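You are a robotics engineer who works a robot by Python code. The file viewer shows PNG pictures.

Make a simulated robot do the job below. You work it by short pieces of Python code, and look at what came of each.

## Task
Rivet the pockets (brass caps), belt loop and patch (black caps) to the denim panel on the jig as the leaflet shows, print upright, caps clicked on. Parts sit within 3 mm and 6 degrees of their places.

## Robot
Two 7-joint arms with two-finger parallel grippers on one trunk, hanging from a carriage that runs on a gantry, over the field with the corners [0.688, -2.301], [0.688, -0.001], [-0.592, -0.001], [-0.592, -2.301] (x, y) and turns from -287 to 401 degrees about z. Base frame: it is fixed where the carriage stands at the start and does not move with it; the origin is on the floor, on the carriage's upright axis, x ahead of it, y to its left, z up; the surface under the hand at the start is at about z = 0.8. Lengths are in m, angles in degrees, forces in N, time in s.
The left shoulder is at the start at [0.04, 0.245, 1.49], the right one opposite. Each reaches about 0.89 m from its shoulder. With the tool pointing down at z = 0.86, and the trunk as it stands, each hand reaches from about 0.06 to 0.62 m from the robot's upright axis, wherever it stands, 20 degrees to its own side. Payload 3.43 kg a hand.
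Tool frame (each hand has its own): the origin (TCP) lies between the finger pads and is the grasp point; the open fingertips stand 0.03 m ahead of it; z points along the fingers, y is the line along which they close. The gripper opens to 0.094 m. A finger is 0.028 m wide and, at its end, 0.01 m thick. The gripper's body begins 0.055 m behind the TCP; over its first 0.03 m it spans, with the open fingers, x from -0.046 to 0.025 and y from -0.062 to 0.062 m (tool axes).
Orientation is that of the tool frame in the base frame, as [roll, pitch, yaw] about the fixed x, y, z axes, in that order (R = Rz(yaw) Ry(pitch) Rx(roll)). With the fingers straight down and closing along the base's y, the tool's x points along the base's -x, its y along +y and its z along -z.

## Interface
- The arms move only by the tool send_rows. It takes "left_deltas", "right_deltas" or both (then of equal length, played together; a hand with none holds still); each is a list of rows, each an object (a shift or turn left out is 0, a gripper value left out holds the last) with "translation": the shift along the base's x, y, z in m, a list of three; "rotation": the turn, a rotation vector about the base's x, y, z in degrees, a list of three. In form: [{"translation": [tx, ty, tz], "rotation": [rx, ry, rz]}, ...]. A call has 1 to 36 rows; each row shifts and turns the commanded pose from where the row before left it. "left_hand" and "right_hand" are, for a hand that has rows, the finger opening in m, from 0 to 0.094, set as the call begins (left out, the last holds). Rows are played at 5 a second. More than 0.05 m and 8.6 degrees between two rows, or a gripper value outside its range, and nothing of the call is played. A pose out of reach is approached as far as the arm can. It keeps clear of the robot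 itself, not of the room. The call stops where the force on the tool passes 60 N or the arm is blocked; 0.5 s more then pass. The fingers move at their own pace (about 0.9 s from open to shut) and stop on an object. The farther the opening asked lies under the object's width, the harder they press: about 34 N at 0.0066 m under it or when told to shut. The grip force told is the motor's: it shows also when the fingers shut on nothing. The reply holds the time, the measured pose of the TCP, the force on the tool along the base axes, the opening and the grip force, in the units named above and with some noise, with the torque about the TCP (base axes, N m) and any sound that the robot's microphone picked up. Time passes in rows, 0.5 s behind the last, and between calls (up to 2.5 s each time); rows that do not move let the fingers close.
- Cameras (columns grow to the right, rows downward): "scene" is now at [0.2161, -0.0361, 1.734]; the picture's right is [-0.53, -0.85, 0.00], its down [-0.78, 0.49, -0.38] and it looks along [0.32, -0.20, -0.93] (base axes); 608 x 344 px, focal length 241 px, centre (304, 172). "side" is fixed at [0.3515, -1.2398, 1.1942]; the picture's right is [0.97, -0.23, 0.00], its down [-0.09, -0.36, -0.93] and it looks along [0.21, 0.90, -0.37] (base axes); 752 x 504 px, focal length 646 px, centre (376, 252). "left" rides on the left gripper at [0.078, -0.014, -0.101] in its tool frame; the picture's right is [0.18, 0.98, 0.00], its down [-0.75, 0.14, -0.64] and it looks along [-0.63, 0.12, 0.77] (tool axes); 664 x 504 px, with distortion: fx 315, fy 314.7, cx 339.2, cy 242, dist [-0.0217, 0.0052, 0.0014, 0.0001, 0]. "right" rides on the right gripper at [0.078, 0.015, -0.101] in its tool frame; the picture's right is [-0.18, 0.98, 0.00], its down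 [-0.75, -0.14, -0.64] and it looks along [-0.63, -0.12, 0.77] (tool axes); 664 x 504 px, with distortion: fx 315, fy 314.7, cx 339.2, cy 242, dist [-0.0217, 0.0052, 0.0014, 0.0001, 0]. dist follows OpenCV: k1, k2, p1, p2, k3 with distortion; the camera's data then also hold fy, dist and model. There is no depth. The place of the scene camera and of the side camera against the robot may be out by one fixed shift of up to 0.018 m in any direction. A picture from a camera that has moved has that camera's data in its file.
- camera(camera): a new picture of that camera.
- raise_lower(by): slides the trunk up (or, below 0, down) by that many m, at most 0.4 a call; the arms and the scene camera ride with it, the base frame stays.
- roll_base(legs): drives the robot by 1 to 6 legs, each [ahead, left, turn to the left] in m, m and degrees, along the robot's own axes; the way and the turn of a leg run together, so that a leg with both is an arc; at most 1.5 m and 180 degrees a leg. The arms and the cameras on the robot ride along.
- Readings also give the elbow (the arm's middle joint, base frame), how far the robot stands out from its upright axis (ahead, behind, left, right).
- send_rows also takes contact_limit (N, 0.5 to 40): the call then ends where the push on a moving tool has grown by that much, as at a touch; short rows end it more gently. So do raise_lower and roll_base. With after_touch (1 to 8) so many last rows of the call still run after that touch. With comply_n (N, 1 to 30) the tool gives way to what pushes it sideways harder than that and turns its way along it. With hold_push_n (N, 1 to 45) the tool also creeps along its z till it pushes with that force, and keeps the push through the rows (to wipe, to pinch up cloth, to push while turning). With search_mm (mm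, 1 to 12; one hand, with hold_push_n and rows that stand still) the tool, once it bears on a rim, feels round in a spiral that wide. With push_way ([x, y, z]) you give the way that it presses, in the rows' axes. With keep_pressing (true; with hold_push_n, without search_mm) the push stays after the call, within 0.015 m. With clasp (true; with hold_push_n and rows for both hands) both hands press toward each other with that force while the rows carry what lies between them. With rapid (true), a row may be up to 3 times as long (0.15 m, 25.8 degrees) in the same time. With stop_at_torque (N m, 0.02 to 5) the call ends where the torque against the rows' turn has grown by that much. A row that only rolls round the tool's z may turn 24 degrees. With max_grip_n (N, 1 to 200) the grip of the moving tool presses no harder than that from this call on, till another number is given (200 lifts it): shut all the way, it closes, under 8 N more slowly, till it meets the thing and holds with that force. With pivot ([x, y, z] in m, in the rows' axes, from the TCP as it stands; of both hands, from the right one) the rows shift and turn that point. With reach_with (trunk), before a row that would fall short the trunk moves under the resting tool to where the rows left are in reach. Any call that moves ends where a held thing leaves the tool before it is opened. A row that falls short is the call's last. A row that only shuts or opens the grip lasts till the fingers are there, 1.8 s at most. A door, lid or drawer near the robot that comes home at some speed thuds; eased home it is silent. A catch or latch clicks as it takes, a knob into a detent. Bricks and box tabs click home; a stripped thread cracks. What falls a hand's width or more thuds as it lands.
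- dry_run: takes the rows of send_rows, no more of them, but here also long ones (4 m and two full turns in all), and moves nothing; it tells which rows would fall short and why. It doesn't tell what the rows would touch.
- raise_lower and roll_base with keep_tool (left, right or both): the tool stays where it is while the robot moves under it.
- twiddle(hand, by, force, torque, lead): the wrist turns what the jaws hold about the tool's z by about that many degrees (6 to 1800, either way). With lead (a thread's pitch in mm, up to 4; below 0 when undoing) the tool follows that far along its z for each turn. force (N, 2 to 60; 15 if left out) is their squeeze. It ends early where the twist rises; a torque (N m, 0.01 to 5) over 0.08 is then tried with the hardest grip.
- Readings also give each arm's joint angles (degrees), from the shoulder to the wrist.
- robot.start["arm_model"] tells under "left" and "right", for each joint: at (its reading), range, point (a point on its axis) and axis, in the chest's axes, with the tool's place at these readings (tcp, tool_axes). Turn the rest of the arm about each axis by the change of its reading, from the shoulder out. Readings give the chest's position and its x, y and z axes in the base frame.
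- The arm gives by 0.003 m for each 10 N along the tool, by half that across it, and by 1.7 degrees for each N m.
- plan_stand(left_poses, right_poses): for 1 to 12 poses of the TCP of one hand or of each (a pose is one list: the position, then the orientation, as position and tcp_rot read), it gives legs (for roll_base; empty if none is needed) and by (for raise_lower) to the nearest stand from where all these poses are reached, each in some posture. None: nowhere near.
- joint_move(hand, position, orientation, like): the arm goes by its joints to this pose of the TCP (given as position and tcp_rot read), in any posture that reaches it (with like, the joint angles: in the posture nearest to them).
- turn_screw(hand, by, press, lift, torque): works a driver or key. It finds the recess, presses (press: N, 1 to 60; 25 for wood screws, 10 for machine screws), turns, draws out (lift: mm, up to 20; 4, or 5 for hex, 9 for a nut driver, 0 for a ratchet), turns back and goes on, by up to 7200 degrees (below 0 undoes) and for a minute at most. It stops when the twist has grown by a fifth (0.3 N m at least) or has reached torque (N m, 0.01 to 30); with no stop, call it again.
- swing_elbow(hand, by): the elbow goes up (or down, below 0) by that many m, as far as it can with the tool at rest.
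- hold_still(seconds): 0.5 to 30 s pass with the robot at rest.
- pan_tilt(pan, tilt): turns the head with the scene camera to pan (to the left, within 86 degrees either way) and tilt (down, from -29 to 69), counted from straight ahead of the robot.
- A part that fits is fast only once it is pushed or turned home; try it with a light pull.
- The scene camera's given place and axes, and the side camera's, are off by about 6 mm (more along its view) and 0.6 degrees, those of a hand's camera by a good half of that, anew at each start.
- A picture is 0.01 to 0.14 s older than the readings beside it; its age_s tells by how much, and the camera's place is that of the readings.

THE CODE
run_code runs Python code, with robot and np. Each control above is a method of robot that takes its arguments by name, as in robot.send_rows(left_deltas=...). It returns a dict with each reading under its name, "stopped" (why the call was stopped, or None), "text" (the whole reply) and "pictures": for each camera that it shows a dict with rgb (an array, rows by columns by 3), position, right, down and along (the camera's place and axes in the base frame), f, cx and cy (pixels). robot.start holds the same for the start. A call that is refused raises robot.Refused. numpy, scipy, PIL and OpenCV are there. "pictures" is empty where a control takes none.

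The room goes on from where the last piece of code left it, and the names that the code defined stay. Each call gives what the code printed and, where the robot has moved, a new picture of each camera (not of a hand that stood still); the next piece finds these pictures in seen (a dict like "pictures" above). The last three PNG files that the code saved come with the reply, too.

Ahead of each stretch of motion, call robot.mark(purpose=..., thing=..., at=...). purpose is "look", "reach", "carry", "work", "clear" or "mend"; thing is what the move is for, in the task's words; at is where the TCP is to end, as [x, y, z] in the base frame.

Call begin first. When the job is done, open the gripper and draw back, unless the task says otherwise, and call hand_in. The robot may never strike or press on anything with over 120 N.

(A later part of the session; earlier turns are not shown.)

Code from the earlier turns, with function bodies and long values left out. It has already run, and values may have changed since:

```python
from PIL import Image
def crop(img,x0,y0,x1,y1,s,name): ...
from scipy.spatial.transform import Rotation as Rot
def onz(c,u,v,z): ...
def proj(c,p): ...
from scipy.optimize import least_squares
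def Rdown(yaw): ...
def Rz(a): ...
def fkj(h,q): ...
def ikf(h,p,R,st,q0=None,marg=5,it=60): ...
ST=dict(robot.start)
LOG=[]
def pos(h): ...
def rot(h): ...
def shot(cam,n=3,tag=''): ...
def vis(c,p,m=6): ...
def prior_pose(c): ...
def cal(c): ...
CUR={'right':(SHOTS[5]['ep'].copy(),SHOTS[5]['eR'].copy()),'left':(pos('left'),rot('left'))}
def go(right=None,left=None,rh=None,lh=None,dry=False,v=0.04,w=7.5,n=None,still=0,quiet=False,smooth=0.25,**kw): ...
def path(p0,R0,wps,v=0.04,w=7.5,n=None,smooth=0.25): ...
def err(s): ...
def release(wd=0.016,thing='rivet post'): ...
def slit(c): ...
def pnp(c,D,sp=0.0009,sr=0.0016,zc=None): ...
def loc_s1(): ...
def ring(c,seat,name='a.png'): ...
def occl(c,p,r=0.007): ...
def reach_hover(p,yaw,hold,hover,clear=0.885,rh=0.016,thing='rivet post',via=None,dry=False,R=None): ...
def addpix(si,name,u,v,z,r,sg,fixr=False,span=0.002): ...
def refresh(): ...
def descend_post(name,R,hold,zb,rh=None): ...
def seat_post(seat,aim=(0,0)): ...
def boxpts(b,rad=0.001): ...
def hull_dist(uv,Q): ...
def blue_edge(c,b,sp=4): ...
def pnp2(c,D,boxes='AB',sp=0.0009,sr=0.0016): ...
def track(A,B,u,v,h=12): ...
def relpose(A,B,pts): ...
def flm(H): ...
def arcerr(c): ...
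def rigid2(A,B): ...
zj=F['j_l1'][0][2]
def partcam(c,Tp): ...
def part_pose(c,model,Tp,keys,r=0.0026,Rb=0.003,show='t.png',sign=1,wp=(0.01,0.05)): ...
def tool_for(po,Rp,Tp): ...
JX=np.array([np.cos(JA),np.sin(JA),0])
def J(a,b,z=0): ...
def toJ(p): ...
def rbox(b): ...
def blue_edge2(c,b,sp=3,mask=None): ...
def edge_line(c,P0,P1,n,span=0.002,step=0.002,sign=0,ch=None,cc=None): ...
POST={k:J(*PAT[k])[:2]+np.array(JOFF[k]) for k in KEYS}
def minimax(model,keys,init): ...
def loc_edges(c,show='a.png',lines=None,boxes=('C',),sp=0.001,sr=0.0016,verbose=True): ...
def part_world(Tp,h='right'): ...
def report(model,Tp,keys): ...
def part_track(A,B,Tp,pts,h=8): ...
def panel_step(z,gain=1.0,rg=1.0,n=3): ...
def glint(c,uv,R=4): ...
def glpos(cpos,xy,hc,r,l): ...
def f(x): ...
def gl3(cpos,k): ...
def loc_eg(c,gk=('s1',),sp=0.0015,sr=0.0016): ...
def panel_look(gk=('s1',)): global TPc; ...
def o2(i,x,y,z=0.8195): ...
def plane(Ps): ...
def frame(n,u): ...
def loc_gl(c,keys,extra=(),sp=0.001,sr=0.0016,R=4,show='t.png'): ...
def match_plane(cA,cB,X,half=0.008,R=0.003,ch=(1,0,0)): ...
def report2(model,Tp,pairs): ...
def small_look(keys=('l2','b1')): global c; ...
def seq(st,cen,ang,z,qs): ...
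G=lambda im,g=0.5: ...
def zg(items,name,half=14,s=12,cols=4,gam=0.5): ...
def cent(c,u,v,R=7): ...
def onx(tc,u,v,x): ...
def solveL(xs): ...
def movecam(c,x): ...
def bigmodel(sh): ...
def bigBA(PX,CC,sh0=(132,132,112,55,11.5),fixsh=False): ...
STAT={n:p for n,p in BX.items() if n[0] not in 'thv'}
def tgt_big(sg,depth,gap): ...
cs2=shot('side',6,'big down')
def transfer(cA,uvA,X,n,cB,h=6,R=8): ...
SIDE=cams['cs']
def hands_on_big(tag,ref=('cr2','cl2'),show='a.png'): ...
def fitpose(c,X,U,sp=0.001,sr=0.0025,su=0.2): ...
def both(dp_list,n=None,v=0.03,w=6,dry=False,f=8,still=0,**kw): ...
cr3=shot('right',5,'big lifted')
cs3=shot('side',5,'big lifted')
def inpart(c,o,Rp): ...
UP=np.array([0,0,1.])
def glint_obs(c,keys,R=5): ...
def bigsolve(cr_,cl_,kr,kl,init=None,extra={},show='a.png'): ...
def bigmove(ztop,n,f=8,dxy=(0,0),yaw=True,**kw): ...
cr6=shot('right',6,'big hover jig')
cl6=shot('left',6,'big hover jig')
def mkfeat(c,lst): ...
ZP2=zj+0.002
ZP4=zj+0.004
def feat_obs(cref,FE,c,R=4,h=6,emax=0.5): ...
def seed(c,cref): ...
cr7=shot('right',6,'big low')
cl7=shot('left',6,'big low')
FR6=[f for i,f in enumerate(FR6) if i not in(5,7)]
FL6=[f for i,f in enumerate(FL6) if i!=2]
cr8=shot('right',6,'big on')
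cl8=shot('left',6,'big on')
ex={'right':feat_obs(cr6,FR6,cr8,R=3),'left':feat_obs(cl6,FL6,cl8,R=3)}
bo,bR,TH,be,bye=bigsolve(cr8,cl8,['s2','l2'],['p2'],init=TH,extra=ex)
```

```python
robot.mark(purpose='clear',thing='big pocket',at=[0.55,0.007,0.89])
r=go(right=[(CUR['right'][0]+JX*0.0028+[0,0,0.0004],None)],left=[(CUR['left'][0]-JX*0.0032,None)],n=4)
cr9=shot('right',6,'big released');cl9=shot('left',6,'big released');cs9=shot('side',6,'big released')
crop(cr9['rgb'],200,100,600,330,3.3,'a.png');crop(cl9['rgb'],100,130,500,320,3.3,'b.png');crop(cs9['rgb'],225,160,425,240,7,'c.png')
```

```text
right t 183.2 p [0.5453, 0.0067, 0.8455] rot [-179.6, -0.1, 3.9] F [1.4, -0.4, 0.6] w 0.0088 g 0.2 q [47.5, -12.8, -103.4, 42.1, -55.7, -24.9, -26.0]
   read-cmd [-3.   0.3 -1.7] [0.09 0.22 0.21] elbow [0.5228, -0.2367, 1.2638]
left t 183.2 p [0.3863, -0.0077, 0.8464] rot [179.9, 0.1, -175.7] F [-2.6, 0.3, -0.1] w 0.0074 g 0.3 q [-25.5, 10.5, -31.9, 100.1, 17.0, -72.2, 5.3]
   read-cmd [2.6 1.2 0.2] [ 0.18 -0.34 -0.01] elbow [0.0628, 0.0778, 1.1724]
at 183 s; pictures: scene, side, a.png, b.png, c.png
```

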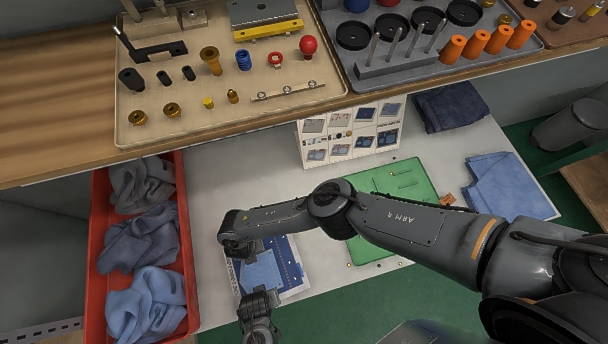

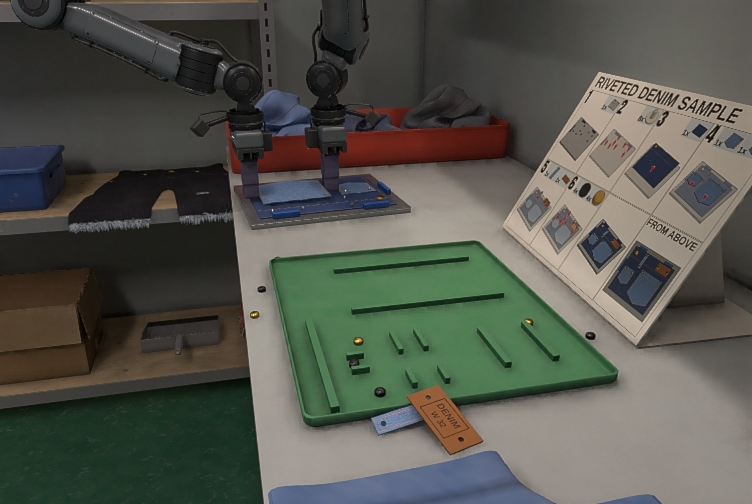

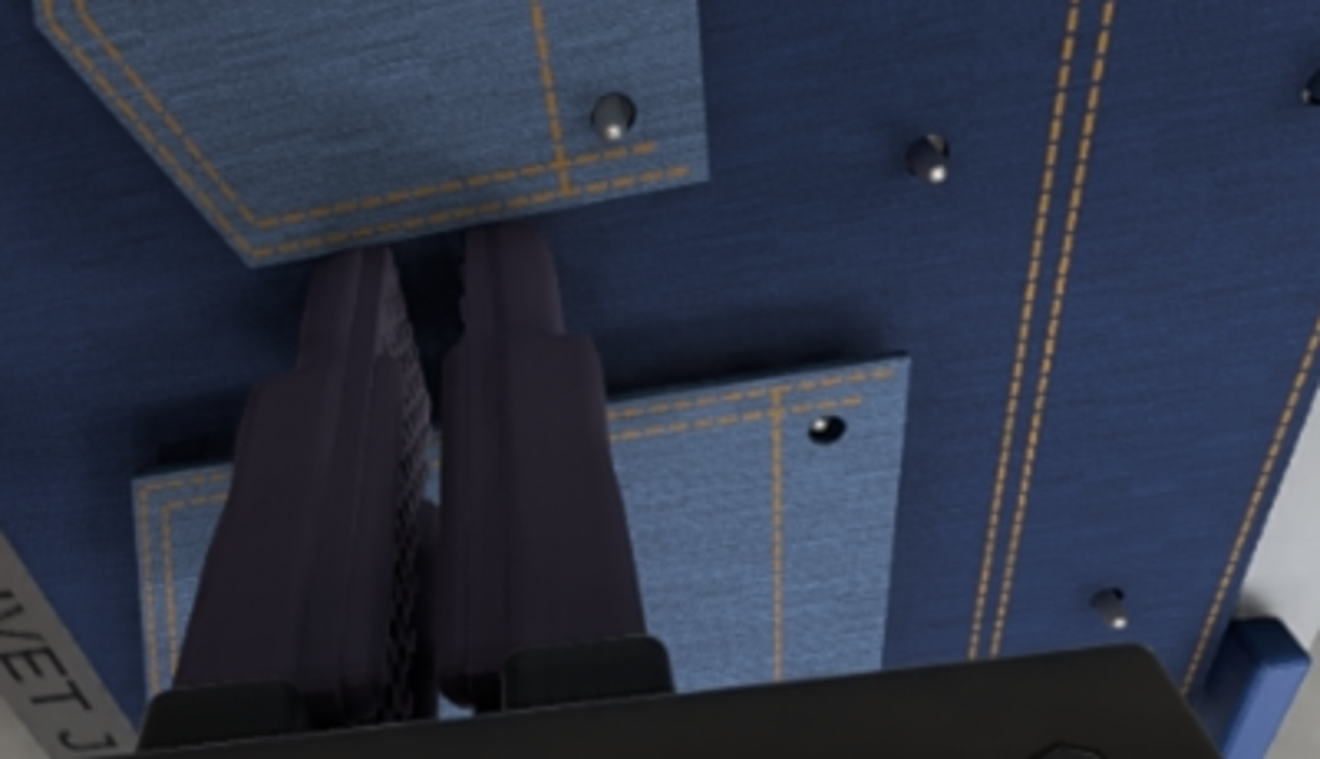

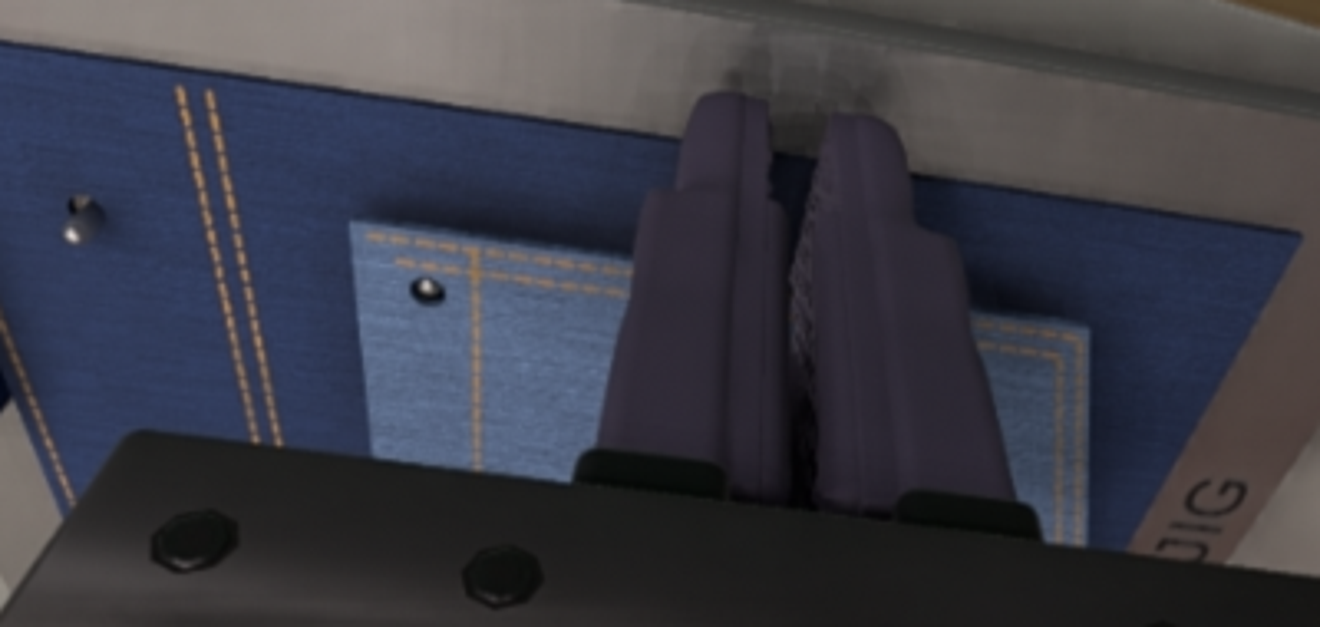

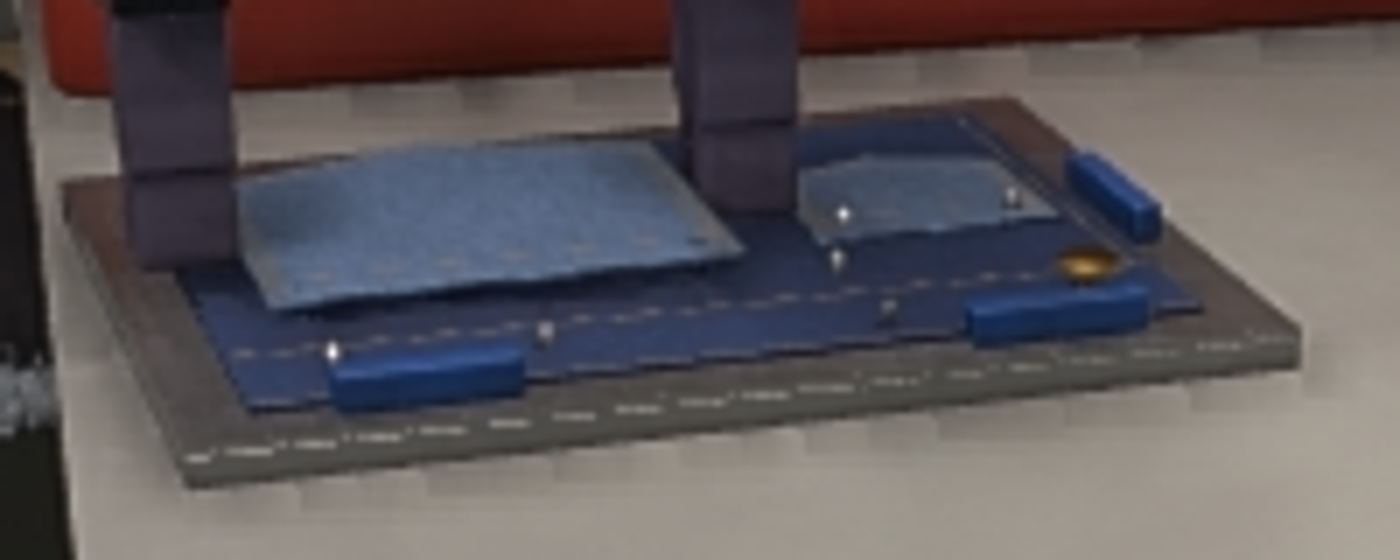

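```python
r=go(right=[(CUR['right'][0]+JX*0.003+[0,0,0.0004],None)],left=[(CUR['left'][0]-JX*0.0034,None)],n=3)
cr9=shot('right',6,'big released');cl9=shot('left',6,'big released');cs9=shot('side',6,'big released')
crop(cr9['rgb'],200,100,600,330,3.3,'a.png');crop(cl9['rgb'],100,130,500,320,3.3,'b.png');crop(cs9['rgb'],225,160,425,240,7,'c.png')
```

```text
right t 184.0 p [0.5479, 0.0063, 0.8468] rot [-179.6, 0.1, 3.9] F [0.4, 1.1, 0.6] w 0.0088 g 0.0 q [47.6, -13.1, -103.4, 41.3, -55.6, -24.4, -26.5]
   read-cmd [-3.4 -0.4 -0.8] [0.08 0.42 0.21] elbow [0.5243, -0.2414, 1.2622]
left t 184.0 p [0.382, -0.0084, 0.8479] rot [179.9, 0.4, -175.7] F [0.2, 0.8, 0.0] w 0.0074 g 0.0 q [-26.0, 10.9, -32.1, 100.5, 17.2, -71.9, 5.4]
   read-cmd [1.7 0.8 1.7] [ 0.2  -0.64 -0.01] elbow [0.059, 0.0834, 1.1758]
at 184 s; pictures: scene, left, side, a.png, b.png, c.png
```

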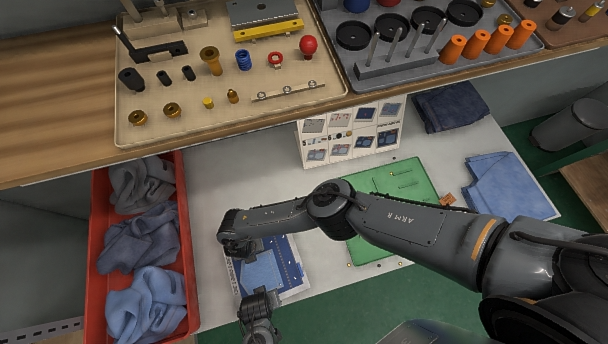

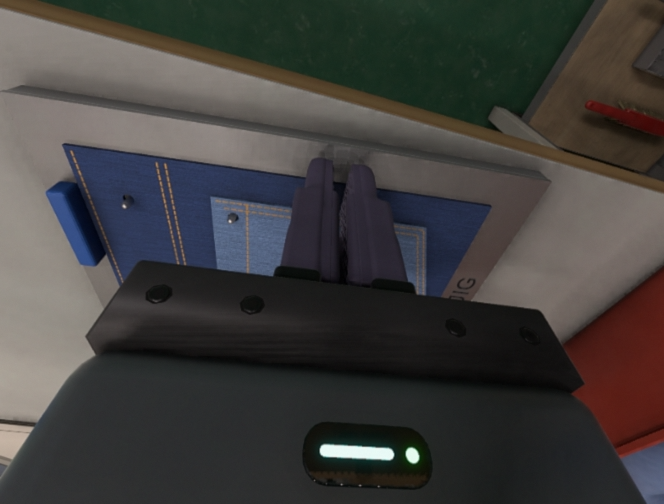

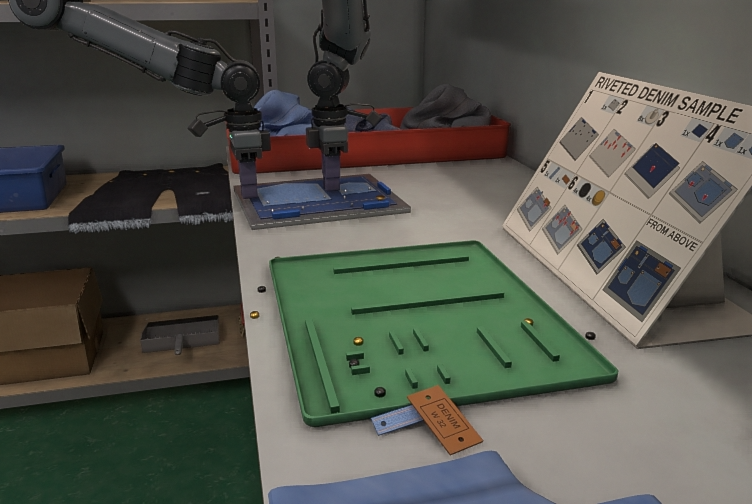

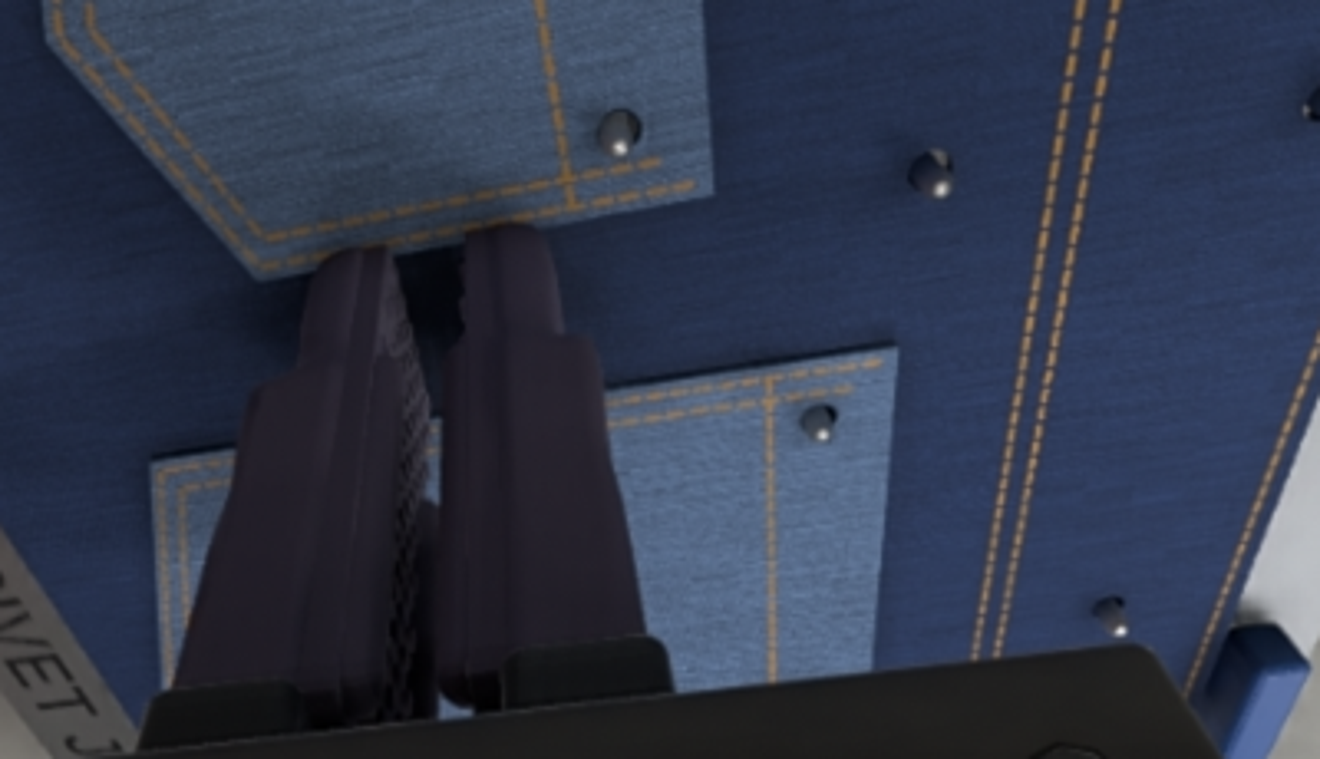

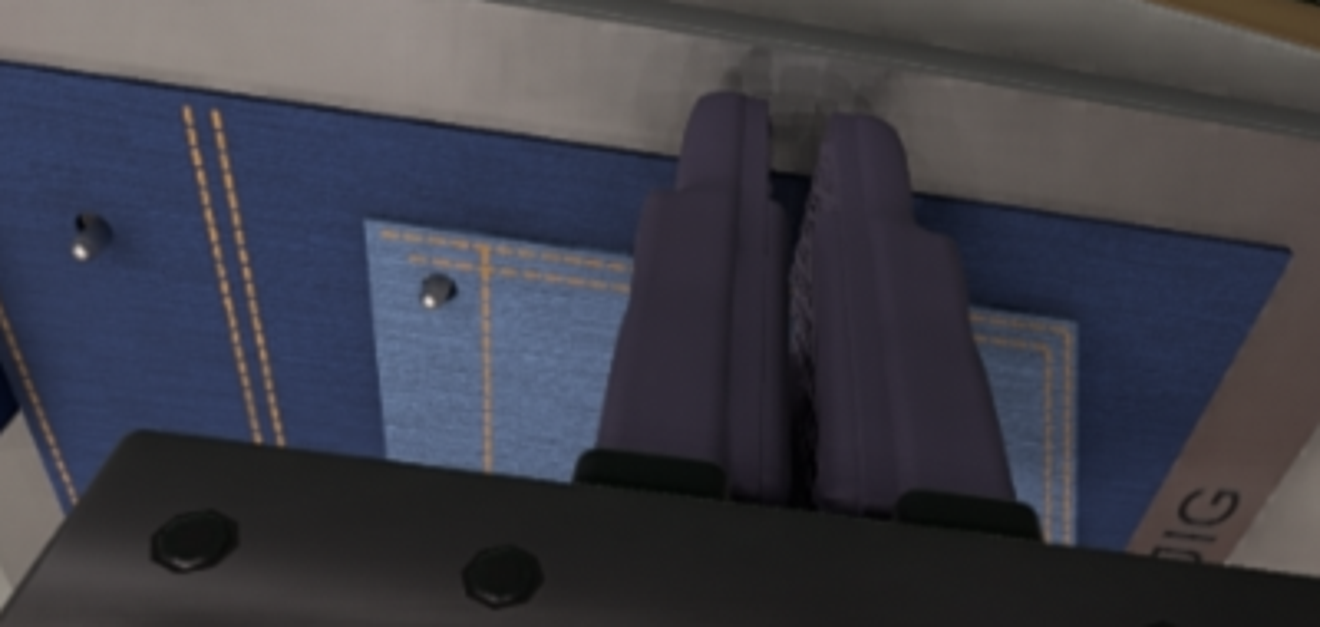

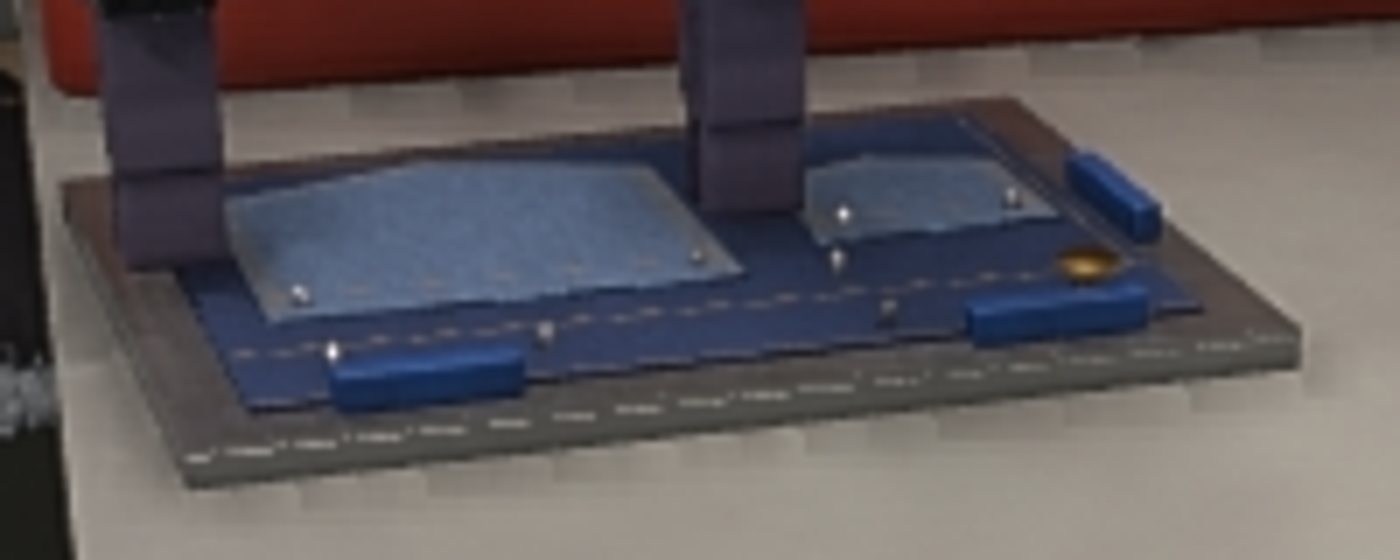

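```python
cs=shot('side',8,'patch');SD=dict(SIDE);SD['rgb']=cs['rgb']
crop(cs['rgb'],360,375,500,465,10,'a.png')
its=[(cs['rgb'],*p) for p in[(406.3,394),(438.5,386.5),(481.5,440),(448.2,451.7),(426.5,396.8),(459.3,438.8),(378,429.5),(370.2,415.3),(381.8,422.6)]]
its+=[(cr3['rgb'],*p) for p in[(376.5,133),(444,115.5),(412.5,142.5),(520,184),(520.5,212),(506,200.5)]]
zg(its,'b.png',half=9,s=14,cols=5)
its=[(cr3['rgb'],*proj(cal(cr3),STAT[n])[0]) for n in('r1','r2','q1','q2')];zg(its,'c.png',half=9,s=14,cols=5)
```

```text
at 184 s; pictures: a.png, b.png, c.png
```

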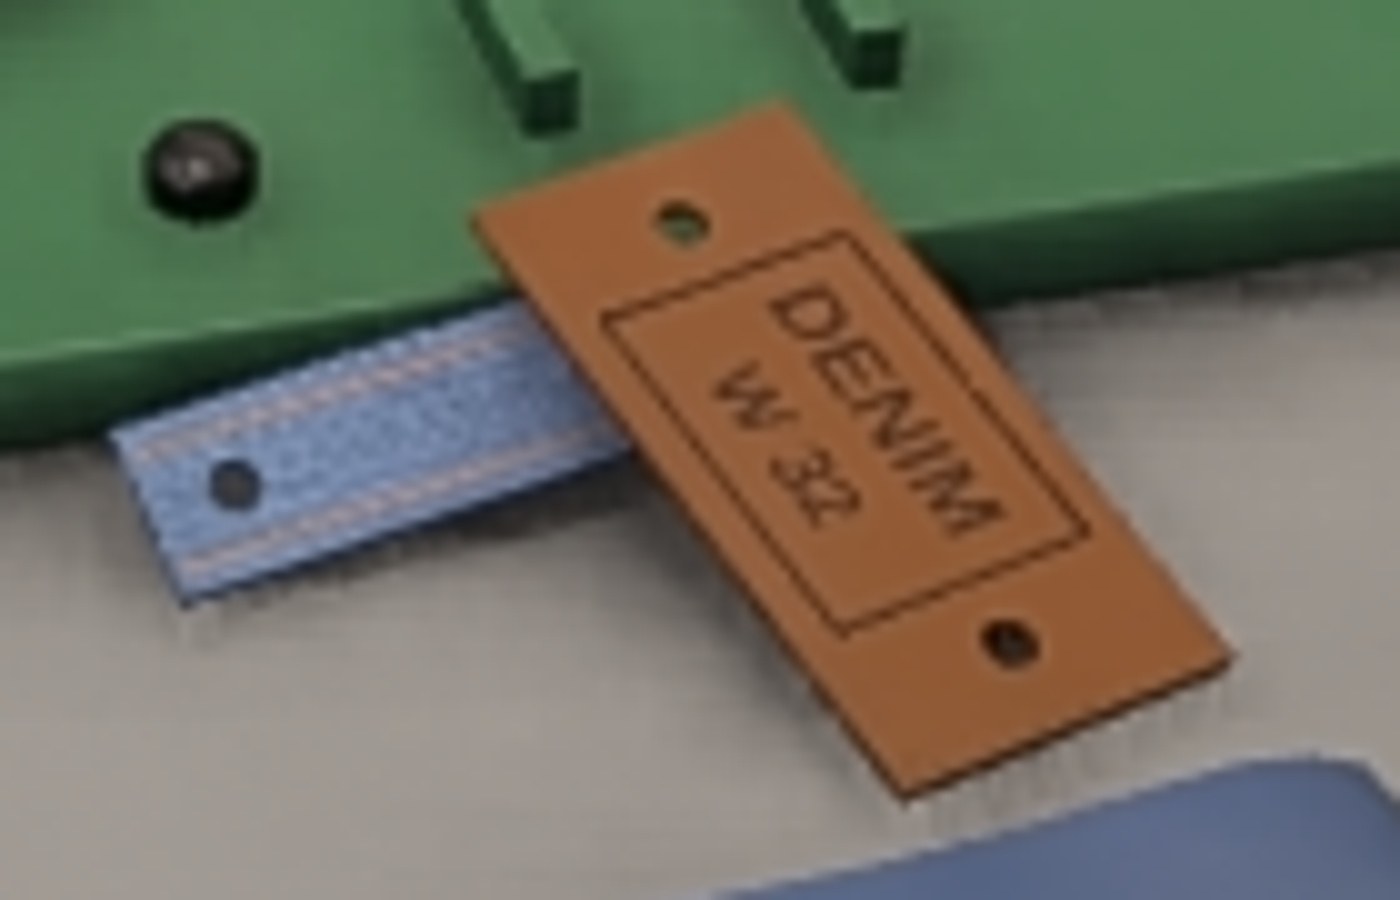

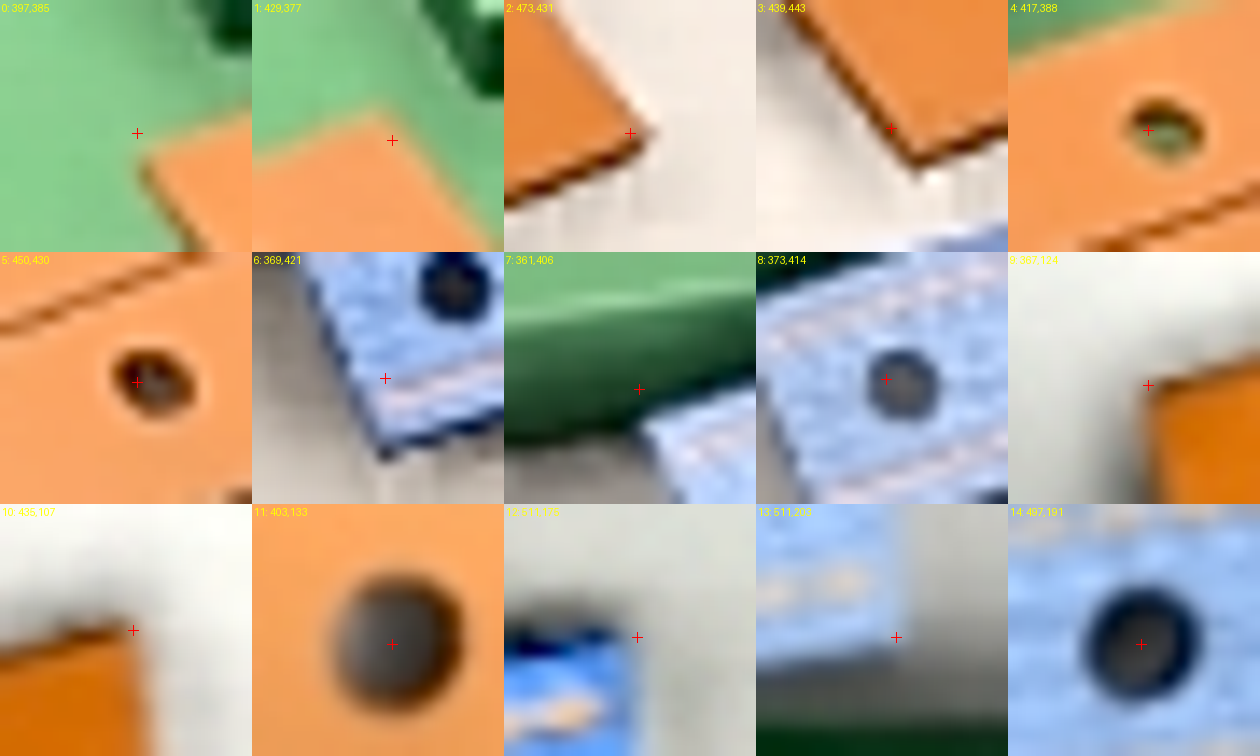

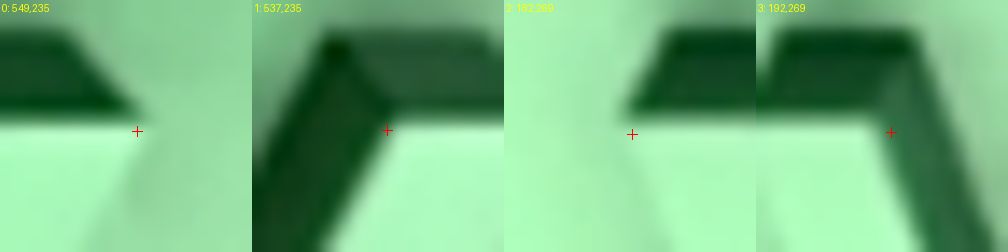

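```python
L=[cs2,cs3,cs9,cs];I=Image.new('RGB',(1400,900))
for i,c in enumerate(L): I.paste(Image.fromarray(c['rgb']).crop((360,375,500,465)).resize((700,450),Image.BICUBIC),((i%2)*700,(i//2)*450))
I.save('a.png')
for u,v in((382,424),(460,439),(427,397),(378,432)):
    print(np.round(track(cs3,cs,u,v,h=6)[0],2),np.round(track(cs9,cs,u,v,h=6)[0],2))
PP_={'pc':(406.7,395.6),'pd':(437.8,384.2),'pa':(483.2,439.9),'pb':(450.0,453.7),'ph1':(427.7,396.7),'ph2':(460.5,438.9)}
PAM={'pc':[-0.038,-0.019,0],'pd':[-0.038,0.019,0],'pa':[0.038,0.019,0],'pb':[0.038,-0.019,0],'ph1':[-0.028,0,0],'ph2':[0.028,0,0]};PAM={k:np.array(v) for k,v in PAM.items()}
R0_=frame([0,-0.2,1],[0.27,-0.96,0]);o0=np.array([0.524,-0.758,0.811])
def f(x):
    x=x*1e-3;Rp=Rot.from_rotvec(x[3:]).as_matrix()@R0_;o=o0+x[:3]
    return np.r_[np.concatenate([(proj(SD,o+Rp@PAM[k])[0]-uv)/0.3 for k,uv in PP_.items()]),(min((o+Rp@PAM[k])[2] for k in('pa','pb'))-0.8018)/0.0003]
s=least_squares(f,np.zeros(6)+0.01);x=s.x*1e-3;PAR=Rot.from_rotvec(x[3:]).as_matrix()@R0_;PAO=o0+x[:3]
print(np.round(s.fun*0.3,2),PAO,np.round(PAR,3),{k:np.round(PAO+PAR@p,4).tolist() for k,p in PAM.items()})
```

```text
[ 0.01 -0.  ] [0. 0.]
[0.04 0.07] [-0.  0.]
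[ 0.05 -0.02] [-0.01 -0.  ]
[ 0.01 -0.01] [-0.  0.]
[-0.44 -0.14  0.21  0.1   0.04  0.05  0.02  0.09  0.09  0.06  0.07 -0.19
 -0.04] [ 0.52407033 -0.75977199  0.81113661] [[ 0.281  0.958  0.066]
 [-0.928  0.288 -0.235]
 [-0.244  0.005  0.97 ]] {'pc': [0.4952, -0.73, 0.8203], 'pd': [0.5316, -0.719, 0.8205], 'pa': [0.5529, -0.7896, 0.802], 'pb': [0.5165, -0.8005, 0.8018], 'ph1': [0.5162, -0.7338, 0.818], 'ph2': [0.5319, -0.7858, 0.8043]}
at 184 s; pictures: a.png
```

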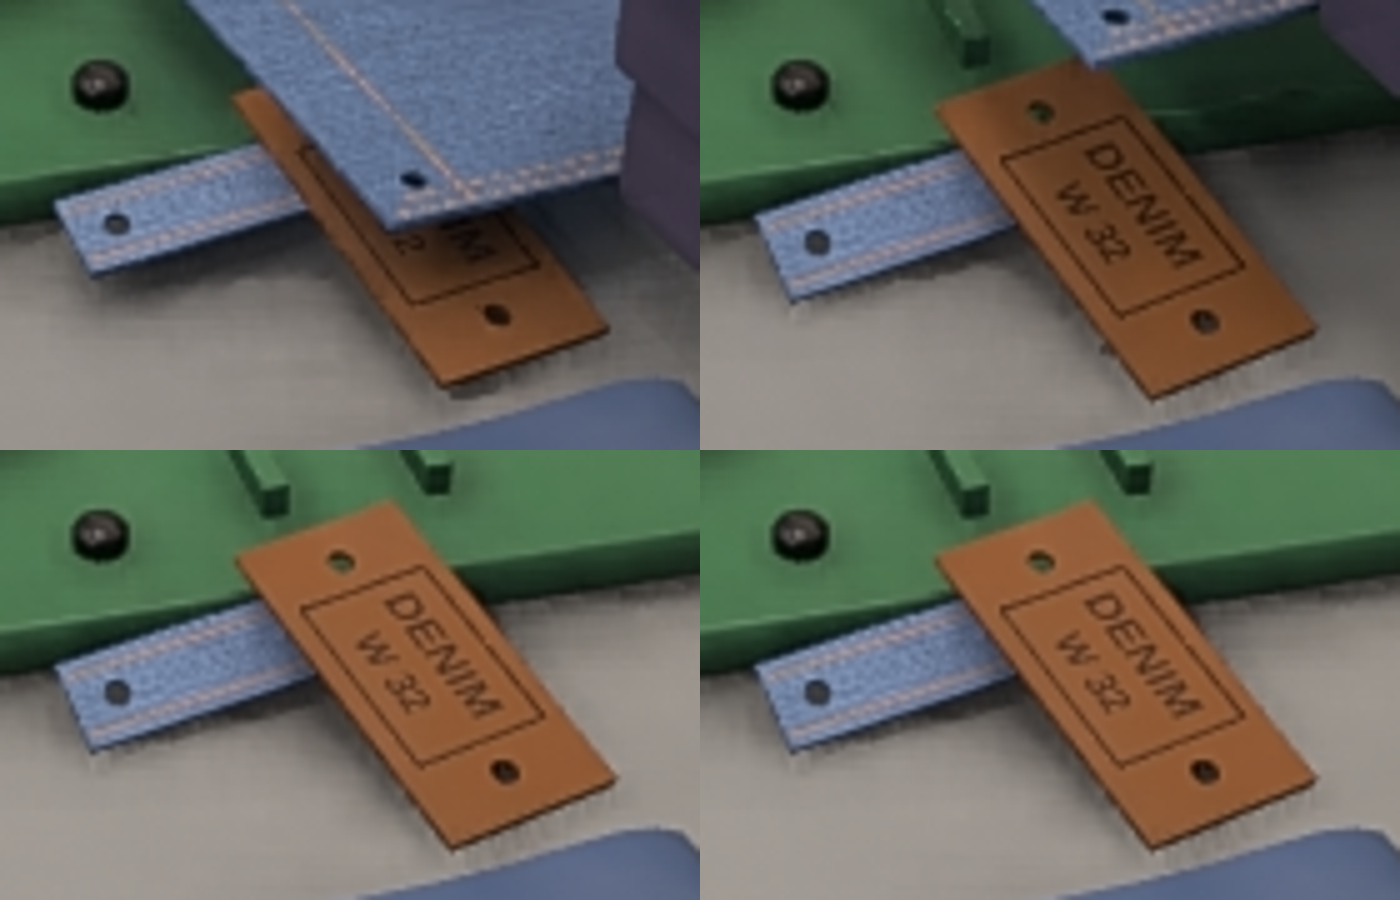

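```python
for h in('right','left'): CUR[h]=(pos(h),rot(h))
RG=PAR@Rdown(180);PG=PAO+PAR@[-0.0395,0,0.030-0.0028];nP=PAR[:,2]
p0=CUR['right'][0];HV=PG+nP*0.025
wr=[(p0+[0.001,0,0.015],None),(np.array([0.55,-0.02,0.893]),None),(HV+[0.004,0.05,0.025],RG),(HV,RG)]
pl=CUR['left'][0];RPK=Rot.from_euler('xyz',[180,15.2,-164.4],degrees=True).as_matrix()
wl=[(pl+[-0.001,0,0.015],None),(pl+[-0.005,0.01,0.06],None),(np.array([0.41,0.16,1.03]),RPK)]
print(PG,HV)
go(right=wr,left=wl,v=0.042,dry=True)
st=(0.2214,-0.1795,1.4876,15.7)
q,e=ikf('right',PG,RG,st,ST['right_joint angles']);print(np.round(q),e,np.round(Rz(st[3])@fkj('right',q)[3][3]+st[:3],3))
Rp_=frame(UP,-JX);q,e=ikf('right',J(-0.0805,0.01,0.034),Rp_@Rdown(180),st,q);print(np.round(q),e,np.round(Rz(st[3])@fkj('right',q)[3][3]+st[:3],3))
```

```text
[ 0.51477272 -0.72950554  0.84715863] [ 0.51641122 -0.73538796  0.87140141]
23 every row is in reach
[ 11.  75. -86.  66. -16.  23.  -5.] 1.542256760872538e-13 [ 0.437 -0.706  1.373]
[  7.   9. -53.  79. -40. -73. 102.] 2.5911618507952183e-13 [ 0.393 -0.416  1.154]
at 184 s; pictures: scene, side
```

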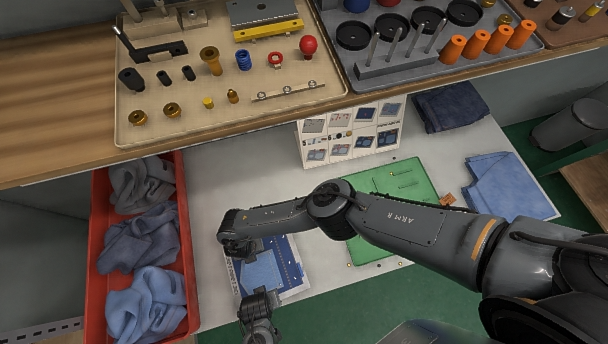

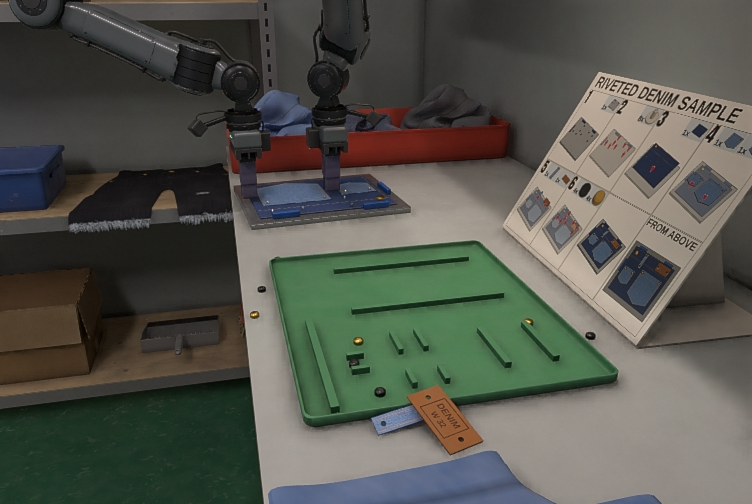

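```python
def elbows(wps,h='right',v=0.042,it=12):
    q=np.array(ST[h+'_joint angles'],float);stn=(*ST['chest position'],np.degrees(np.arctan2(ST['chest axes'][0][1],ST['chest axes'][0][0])));out=[]
    for p,R in path(*CUR[h],wps,v):
        q,e=ikf(h,p,R,stn,q,it=it);out.append(np.r_[Rz(stn[3])@fkj(h,q)[3][3]+stn[:3],e])
    out=np.array(out);print('max elbow x',np.round(out[out[:,0].argmax()],3),'end',np.round(out[-1],3),np.round(q));return out
print([k for k in ST])
try: o=elbows(wr);print(np.round(o,2).tolist())
except Exception as e: print(e)
print(max((l['right_elbow'] for l in LOG if 'right_elbow' in l),key=lambda e:e[0]))
```

```text
['stopped', 'text', 'time_s', 'left_position', 'left_tcp_rot', 'left_wrist_force', 'left_wrist_torque', 'left_gripper_width', 'left_grasp_force', 'left_joint angles', 'left_elbow', 'right_position', 'right_tcp_rot', 'right_wrist_force', 'right_wrist_torque', 'right_gripper_width', 'right_grasp_force', 'right_joint angles', 'right_elbow', 'trunk travel left (down, up)', 'robot x, y, heading', 'stands out', 'chest position', 'chest axes', 'head pan, tilt', 'pictures', 'arm_model', "left joints allow a turn about the tool's z of", "right joints allow a turn about the tool's z of", 'left_mean force', 'right_mean force', 'stopped in row 6 (right hand)', 'stopped in row 5 (right hand)', 'stopped in row 7 (right hand)', 'stopped in row 9 (right hand)', 'stopped in row 8 (right hand)', 'taken']
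max elbow x [ 0.579 -0.41   1.258  0.   ] end [ 0.438 -0.713  1.398  0.   ] [ 13.  80. -88.  70. -16.  23.  -4.]
[[0.53, -0.25, 1.27, 0.0], [0.55, -0.28, 1.27, 0.0], [0.57, -0.32, 1.26, 0.0], [0.58, -0.37, 1.26, 0.0], [0.58, -0.41, 1.26, 0.0], [0.58, -0.45, 1.26, 0.0], [0.57, -0.5, 1.27, 0.0], [0.56, -0.54, 1.28, 0.0], [0.55, -0.57, 1.29, 0.0], [0.53, -0.61, 1.3, 0.0], [0.51, -0.64, 1.32, 0.0], [0.5, -0.66, 1.34, 0.0], [0.48, -0.68, 1.36, 0.0], [0.47, -0.69, 1.38, 0.0], [0.46, -0.7, 1.4, 0.0], [0.45, -0.71, 1.41, 0.0], [0.44, -0.72, 1.42, 0.0], [0.44, -0.72, 1.43, 0.0], [0.44, -0.72, 1.42, 0.0], [0.44, -0.72, 1.41, 0.0], [0.44, -0.71, 1.4, 0.0], [0.44, -0.71, 1.4, 0.0], [0.44, -0.71, 1.4, 0.0]]
[0.5899, -0.3202, 1.2904]
at 184 s; pictures: none, as the robot has not moved
```

```python
robot.mark(purpose='reach',thing='patch',at=[float(x) for x in PG])
# rise first with the fingers still narrow; they open once they are above the pockets
r=go(right=wr[:1]+[(np.array([0.5495,0.003,0.875]),None)],left=wl[:1]+[(pl+[-0.003,0.004,0.03],None)],n=3,quiet=True) if False else None
r=go(right=wr,left=wl,v=0.042,rh=0.05,lh=0.05)
cp=shot('right',6,'patch hover')
Image.fromarray(cp['rgb']).resize((1328,1008),Image.BICUBIC).save('a.png')
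```

```text
right t 189.0 p [0.5163, -0.7357, 0.872] rot [-180.0, 13.9, -73.0] F [-0.1, -1.5, -0.1] w 0.0501 g 0.0 q [25.0, 79.5, -103.2, 70.8, -12.3, 23.2, -0.8]
   read-cmd [-0.1 -0.3  0.6] [-0.31  0.22  0.26] elbow [0.4487, -0.7105, 1.4001]
left t 189.0 p [0.4109, 0.1594, 1.0288] rot [-179.9, 14.7, -164.6] F [0.2, -0.4, -0.1] w 0.0493 g 0.0 q [-35.0, -9.5, 6.1, 133.7, 10.8, -83.2, -22.2]
   read-cmd [ 0.9 -0.6 -1.2] [-0.23  0.46 -0.23] elbow [0.0481, -0.0299, 1.1937]
at 189 s; pictures: scene, right, left, side, a.png
```

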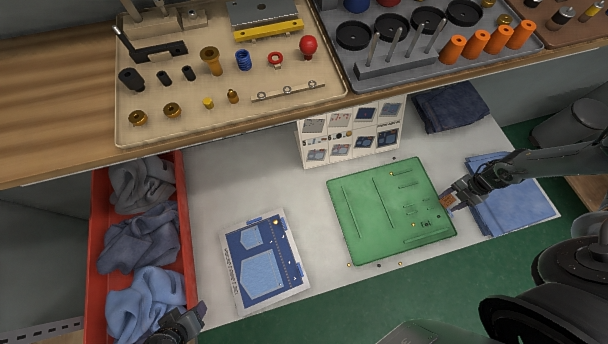

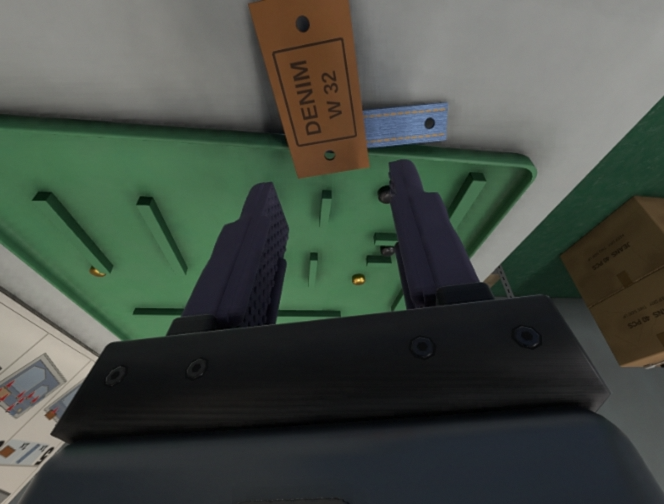

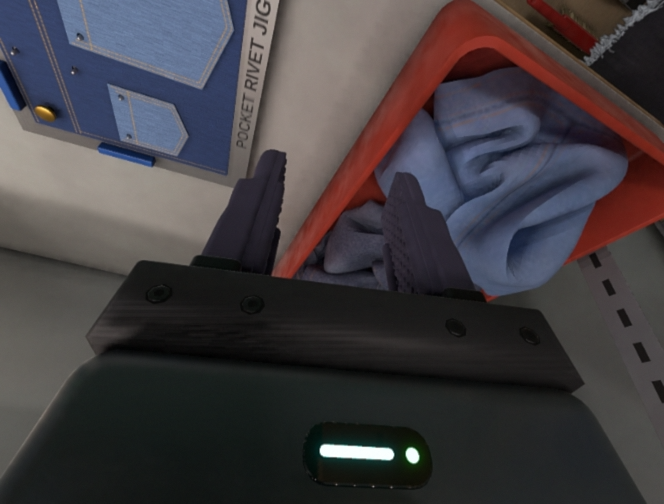

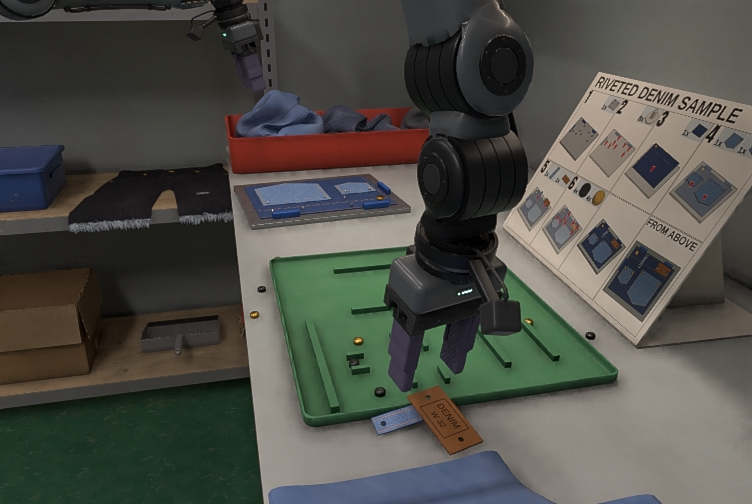

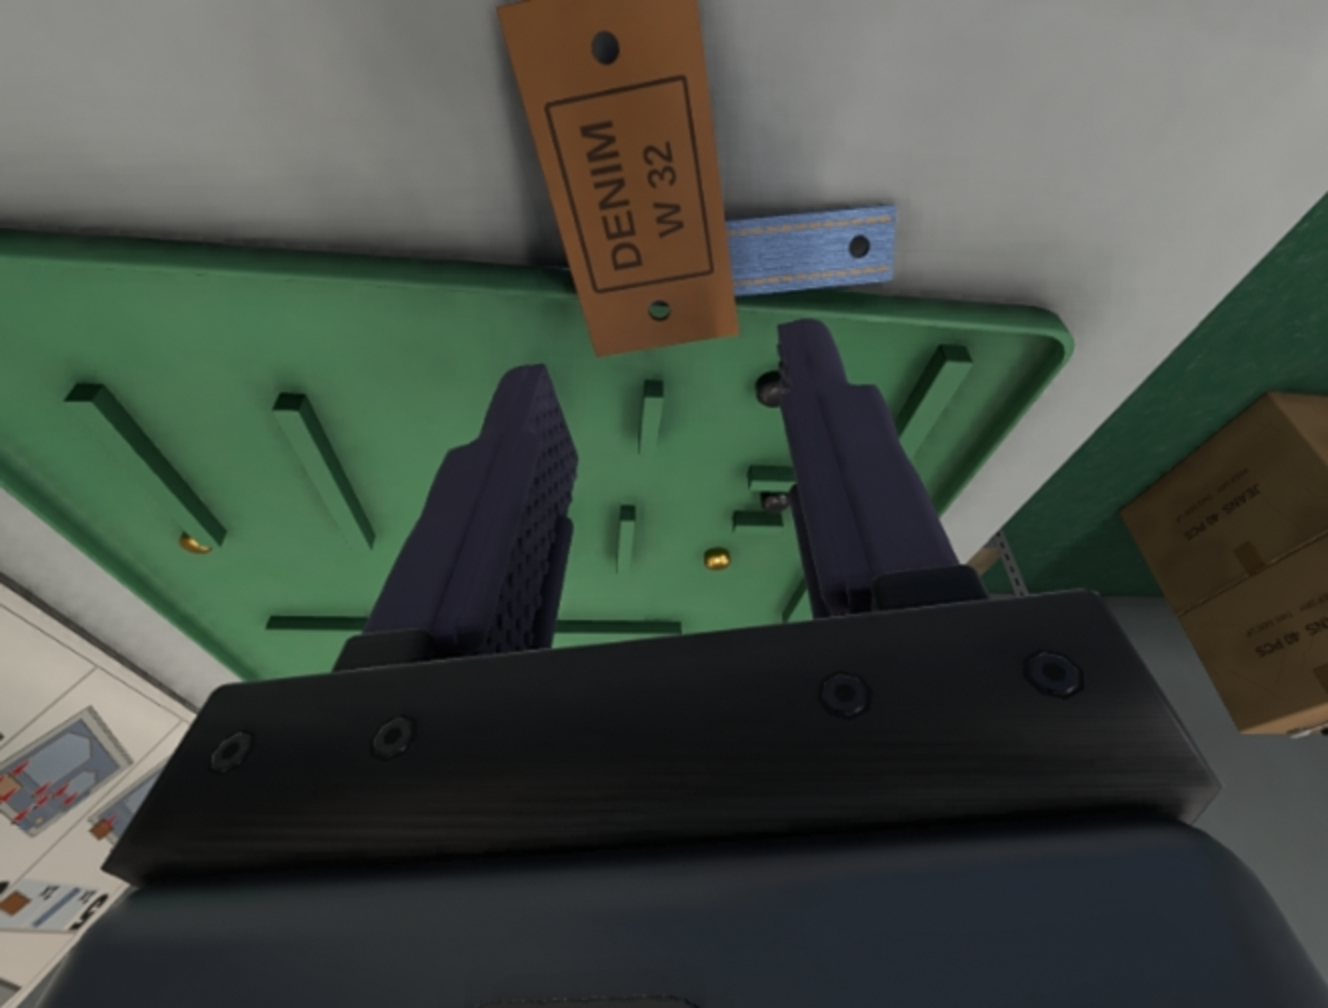

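```python
ccp=cal(cp)
names=['pc','pd','pa','ph1','ph2']
its=[(cp['rgb'],*proj(ccp,PAO+PAR@PAM[k])[0]) for k in names]+[(cp['rgb'],*proj(ccp,STAT[k])[0]) for k in('r1','r2','q1','q2')]
its+=[(cp['rgb'],*p) for p in[(447,102.5),(446.3,140),(429.2,122.7),(273.5,52),(342,38.3),(355.5,135.5),(296.7,145.3)]]
zg(its,'a.png',half=10,s=14,cols=5);print(np.round([i[1:] for i in its],2).tolist())
its=[(cs['rgb'],*p) for p in[(378.1,434.3),(370.5,418),(383,423),(443.5,397.7),(468.3,427.8),(443.9,438),(419.8,406.3)]];zg(its,'b.png',half=8,s=16,cols=5)
```

```text
[[369.59, 166.17], [297.53, 178.13], [245.66, 1.22], [329.31, 154.28], [301.13, 21.43], [485.96, 181.1], [472.56, 180.25], [31.51, 201.44], [46.18, 201.75], [447.0, 102.5], [446.3, 140.0], [429.2, 122.7], [273.5, 52.0], [342.0, 38.3], [355.5, 135.5], [296.7, 145.3]]
at 189 s; pictures: a.png, b.png
```

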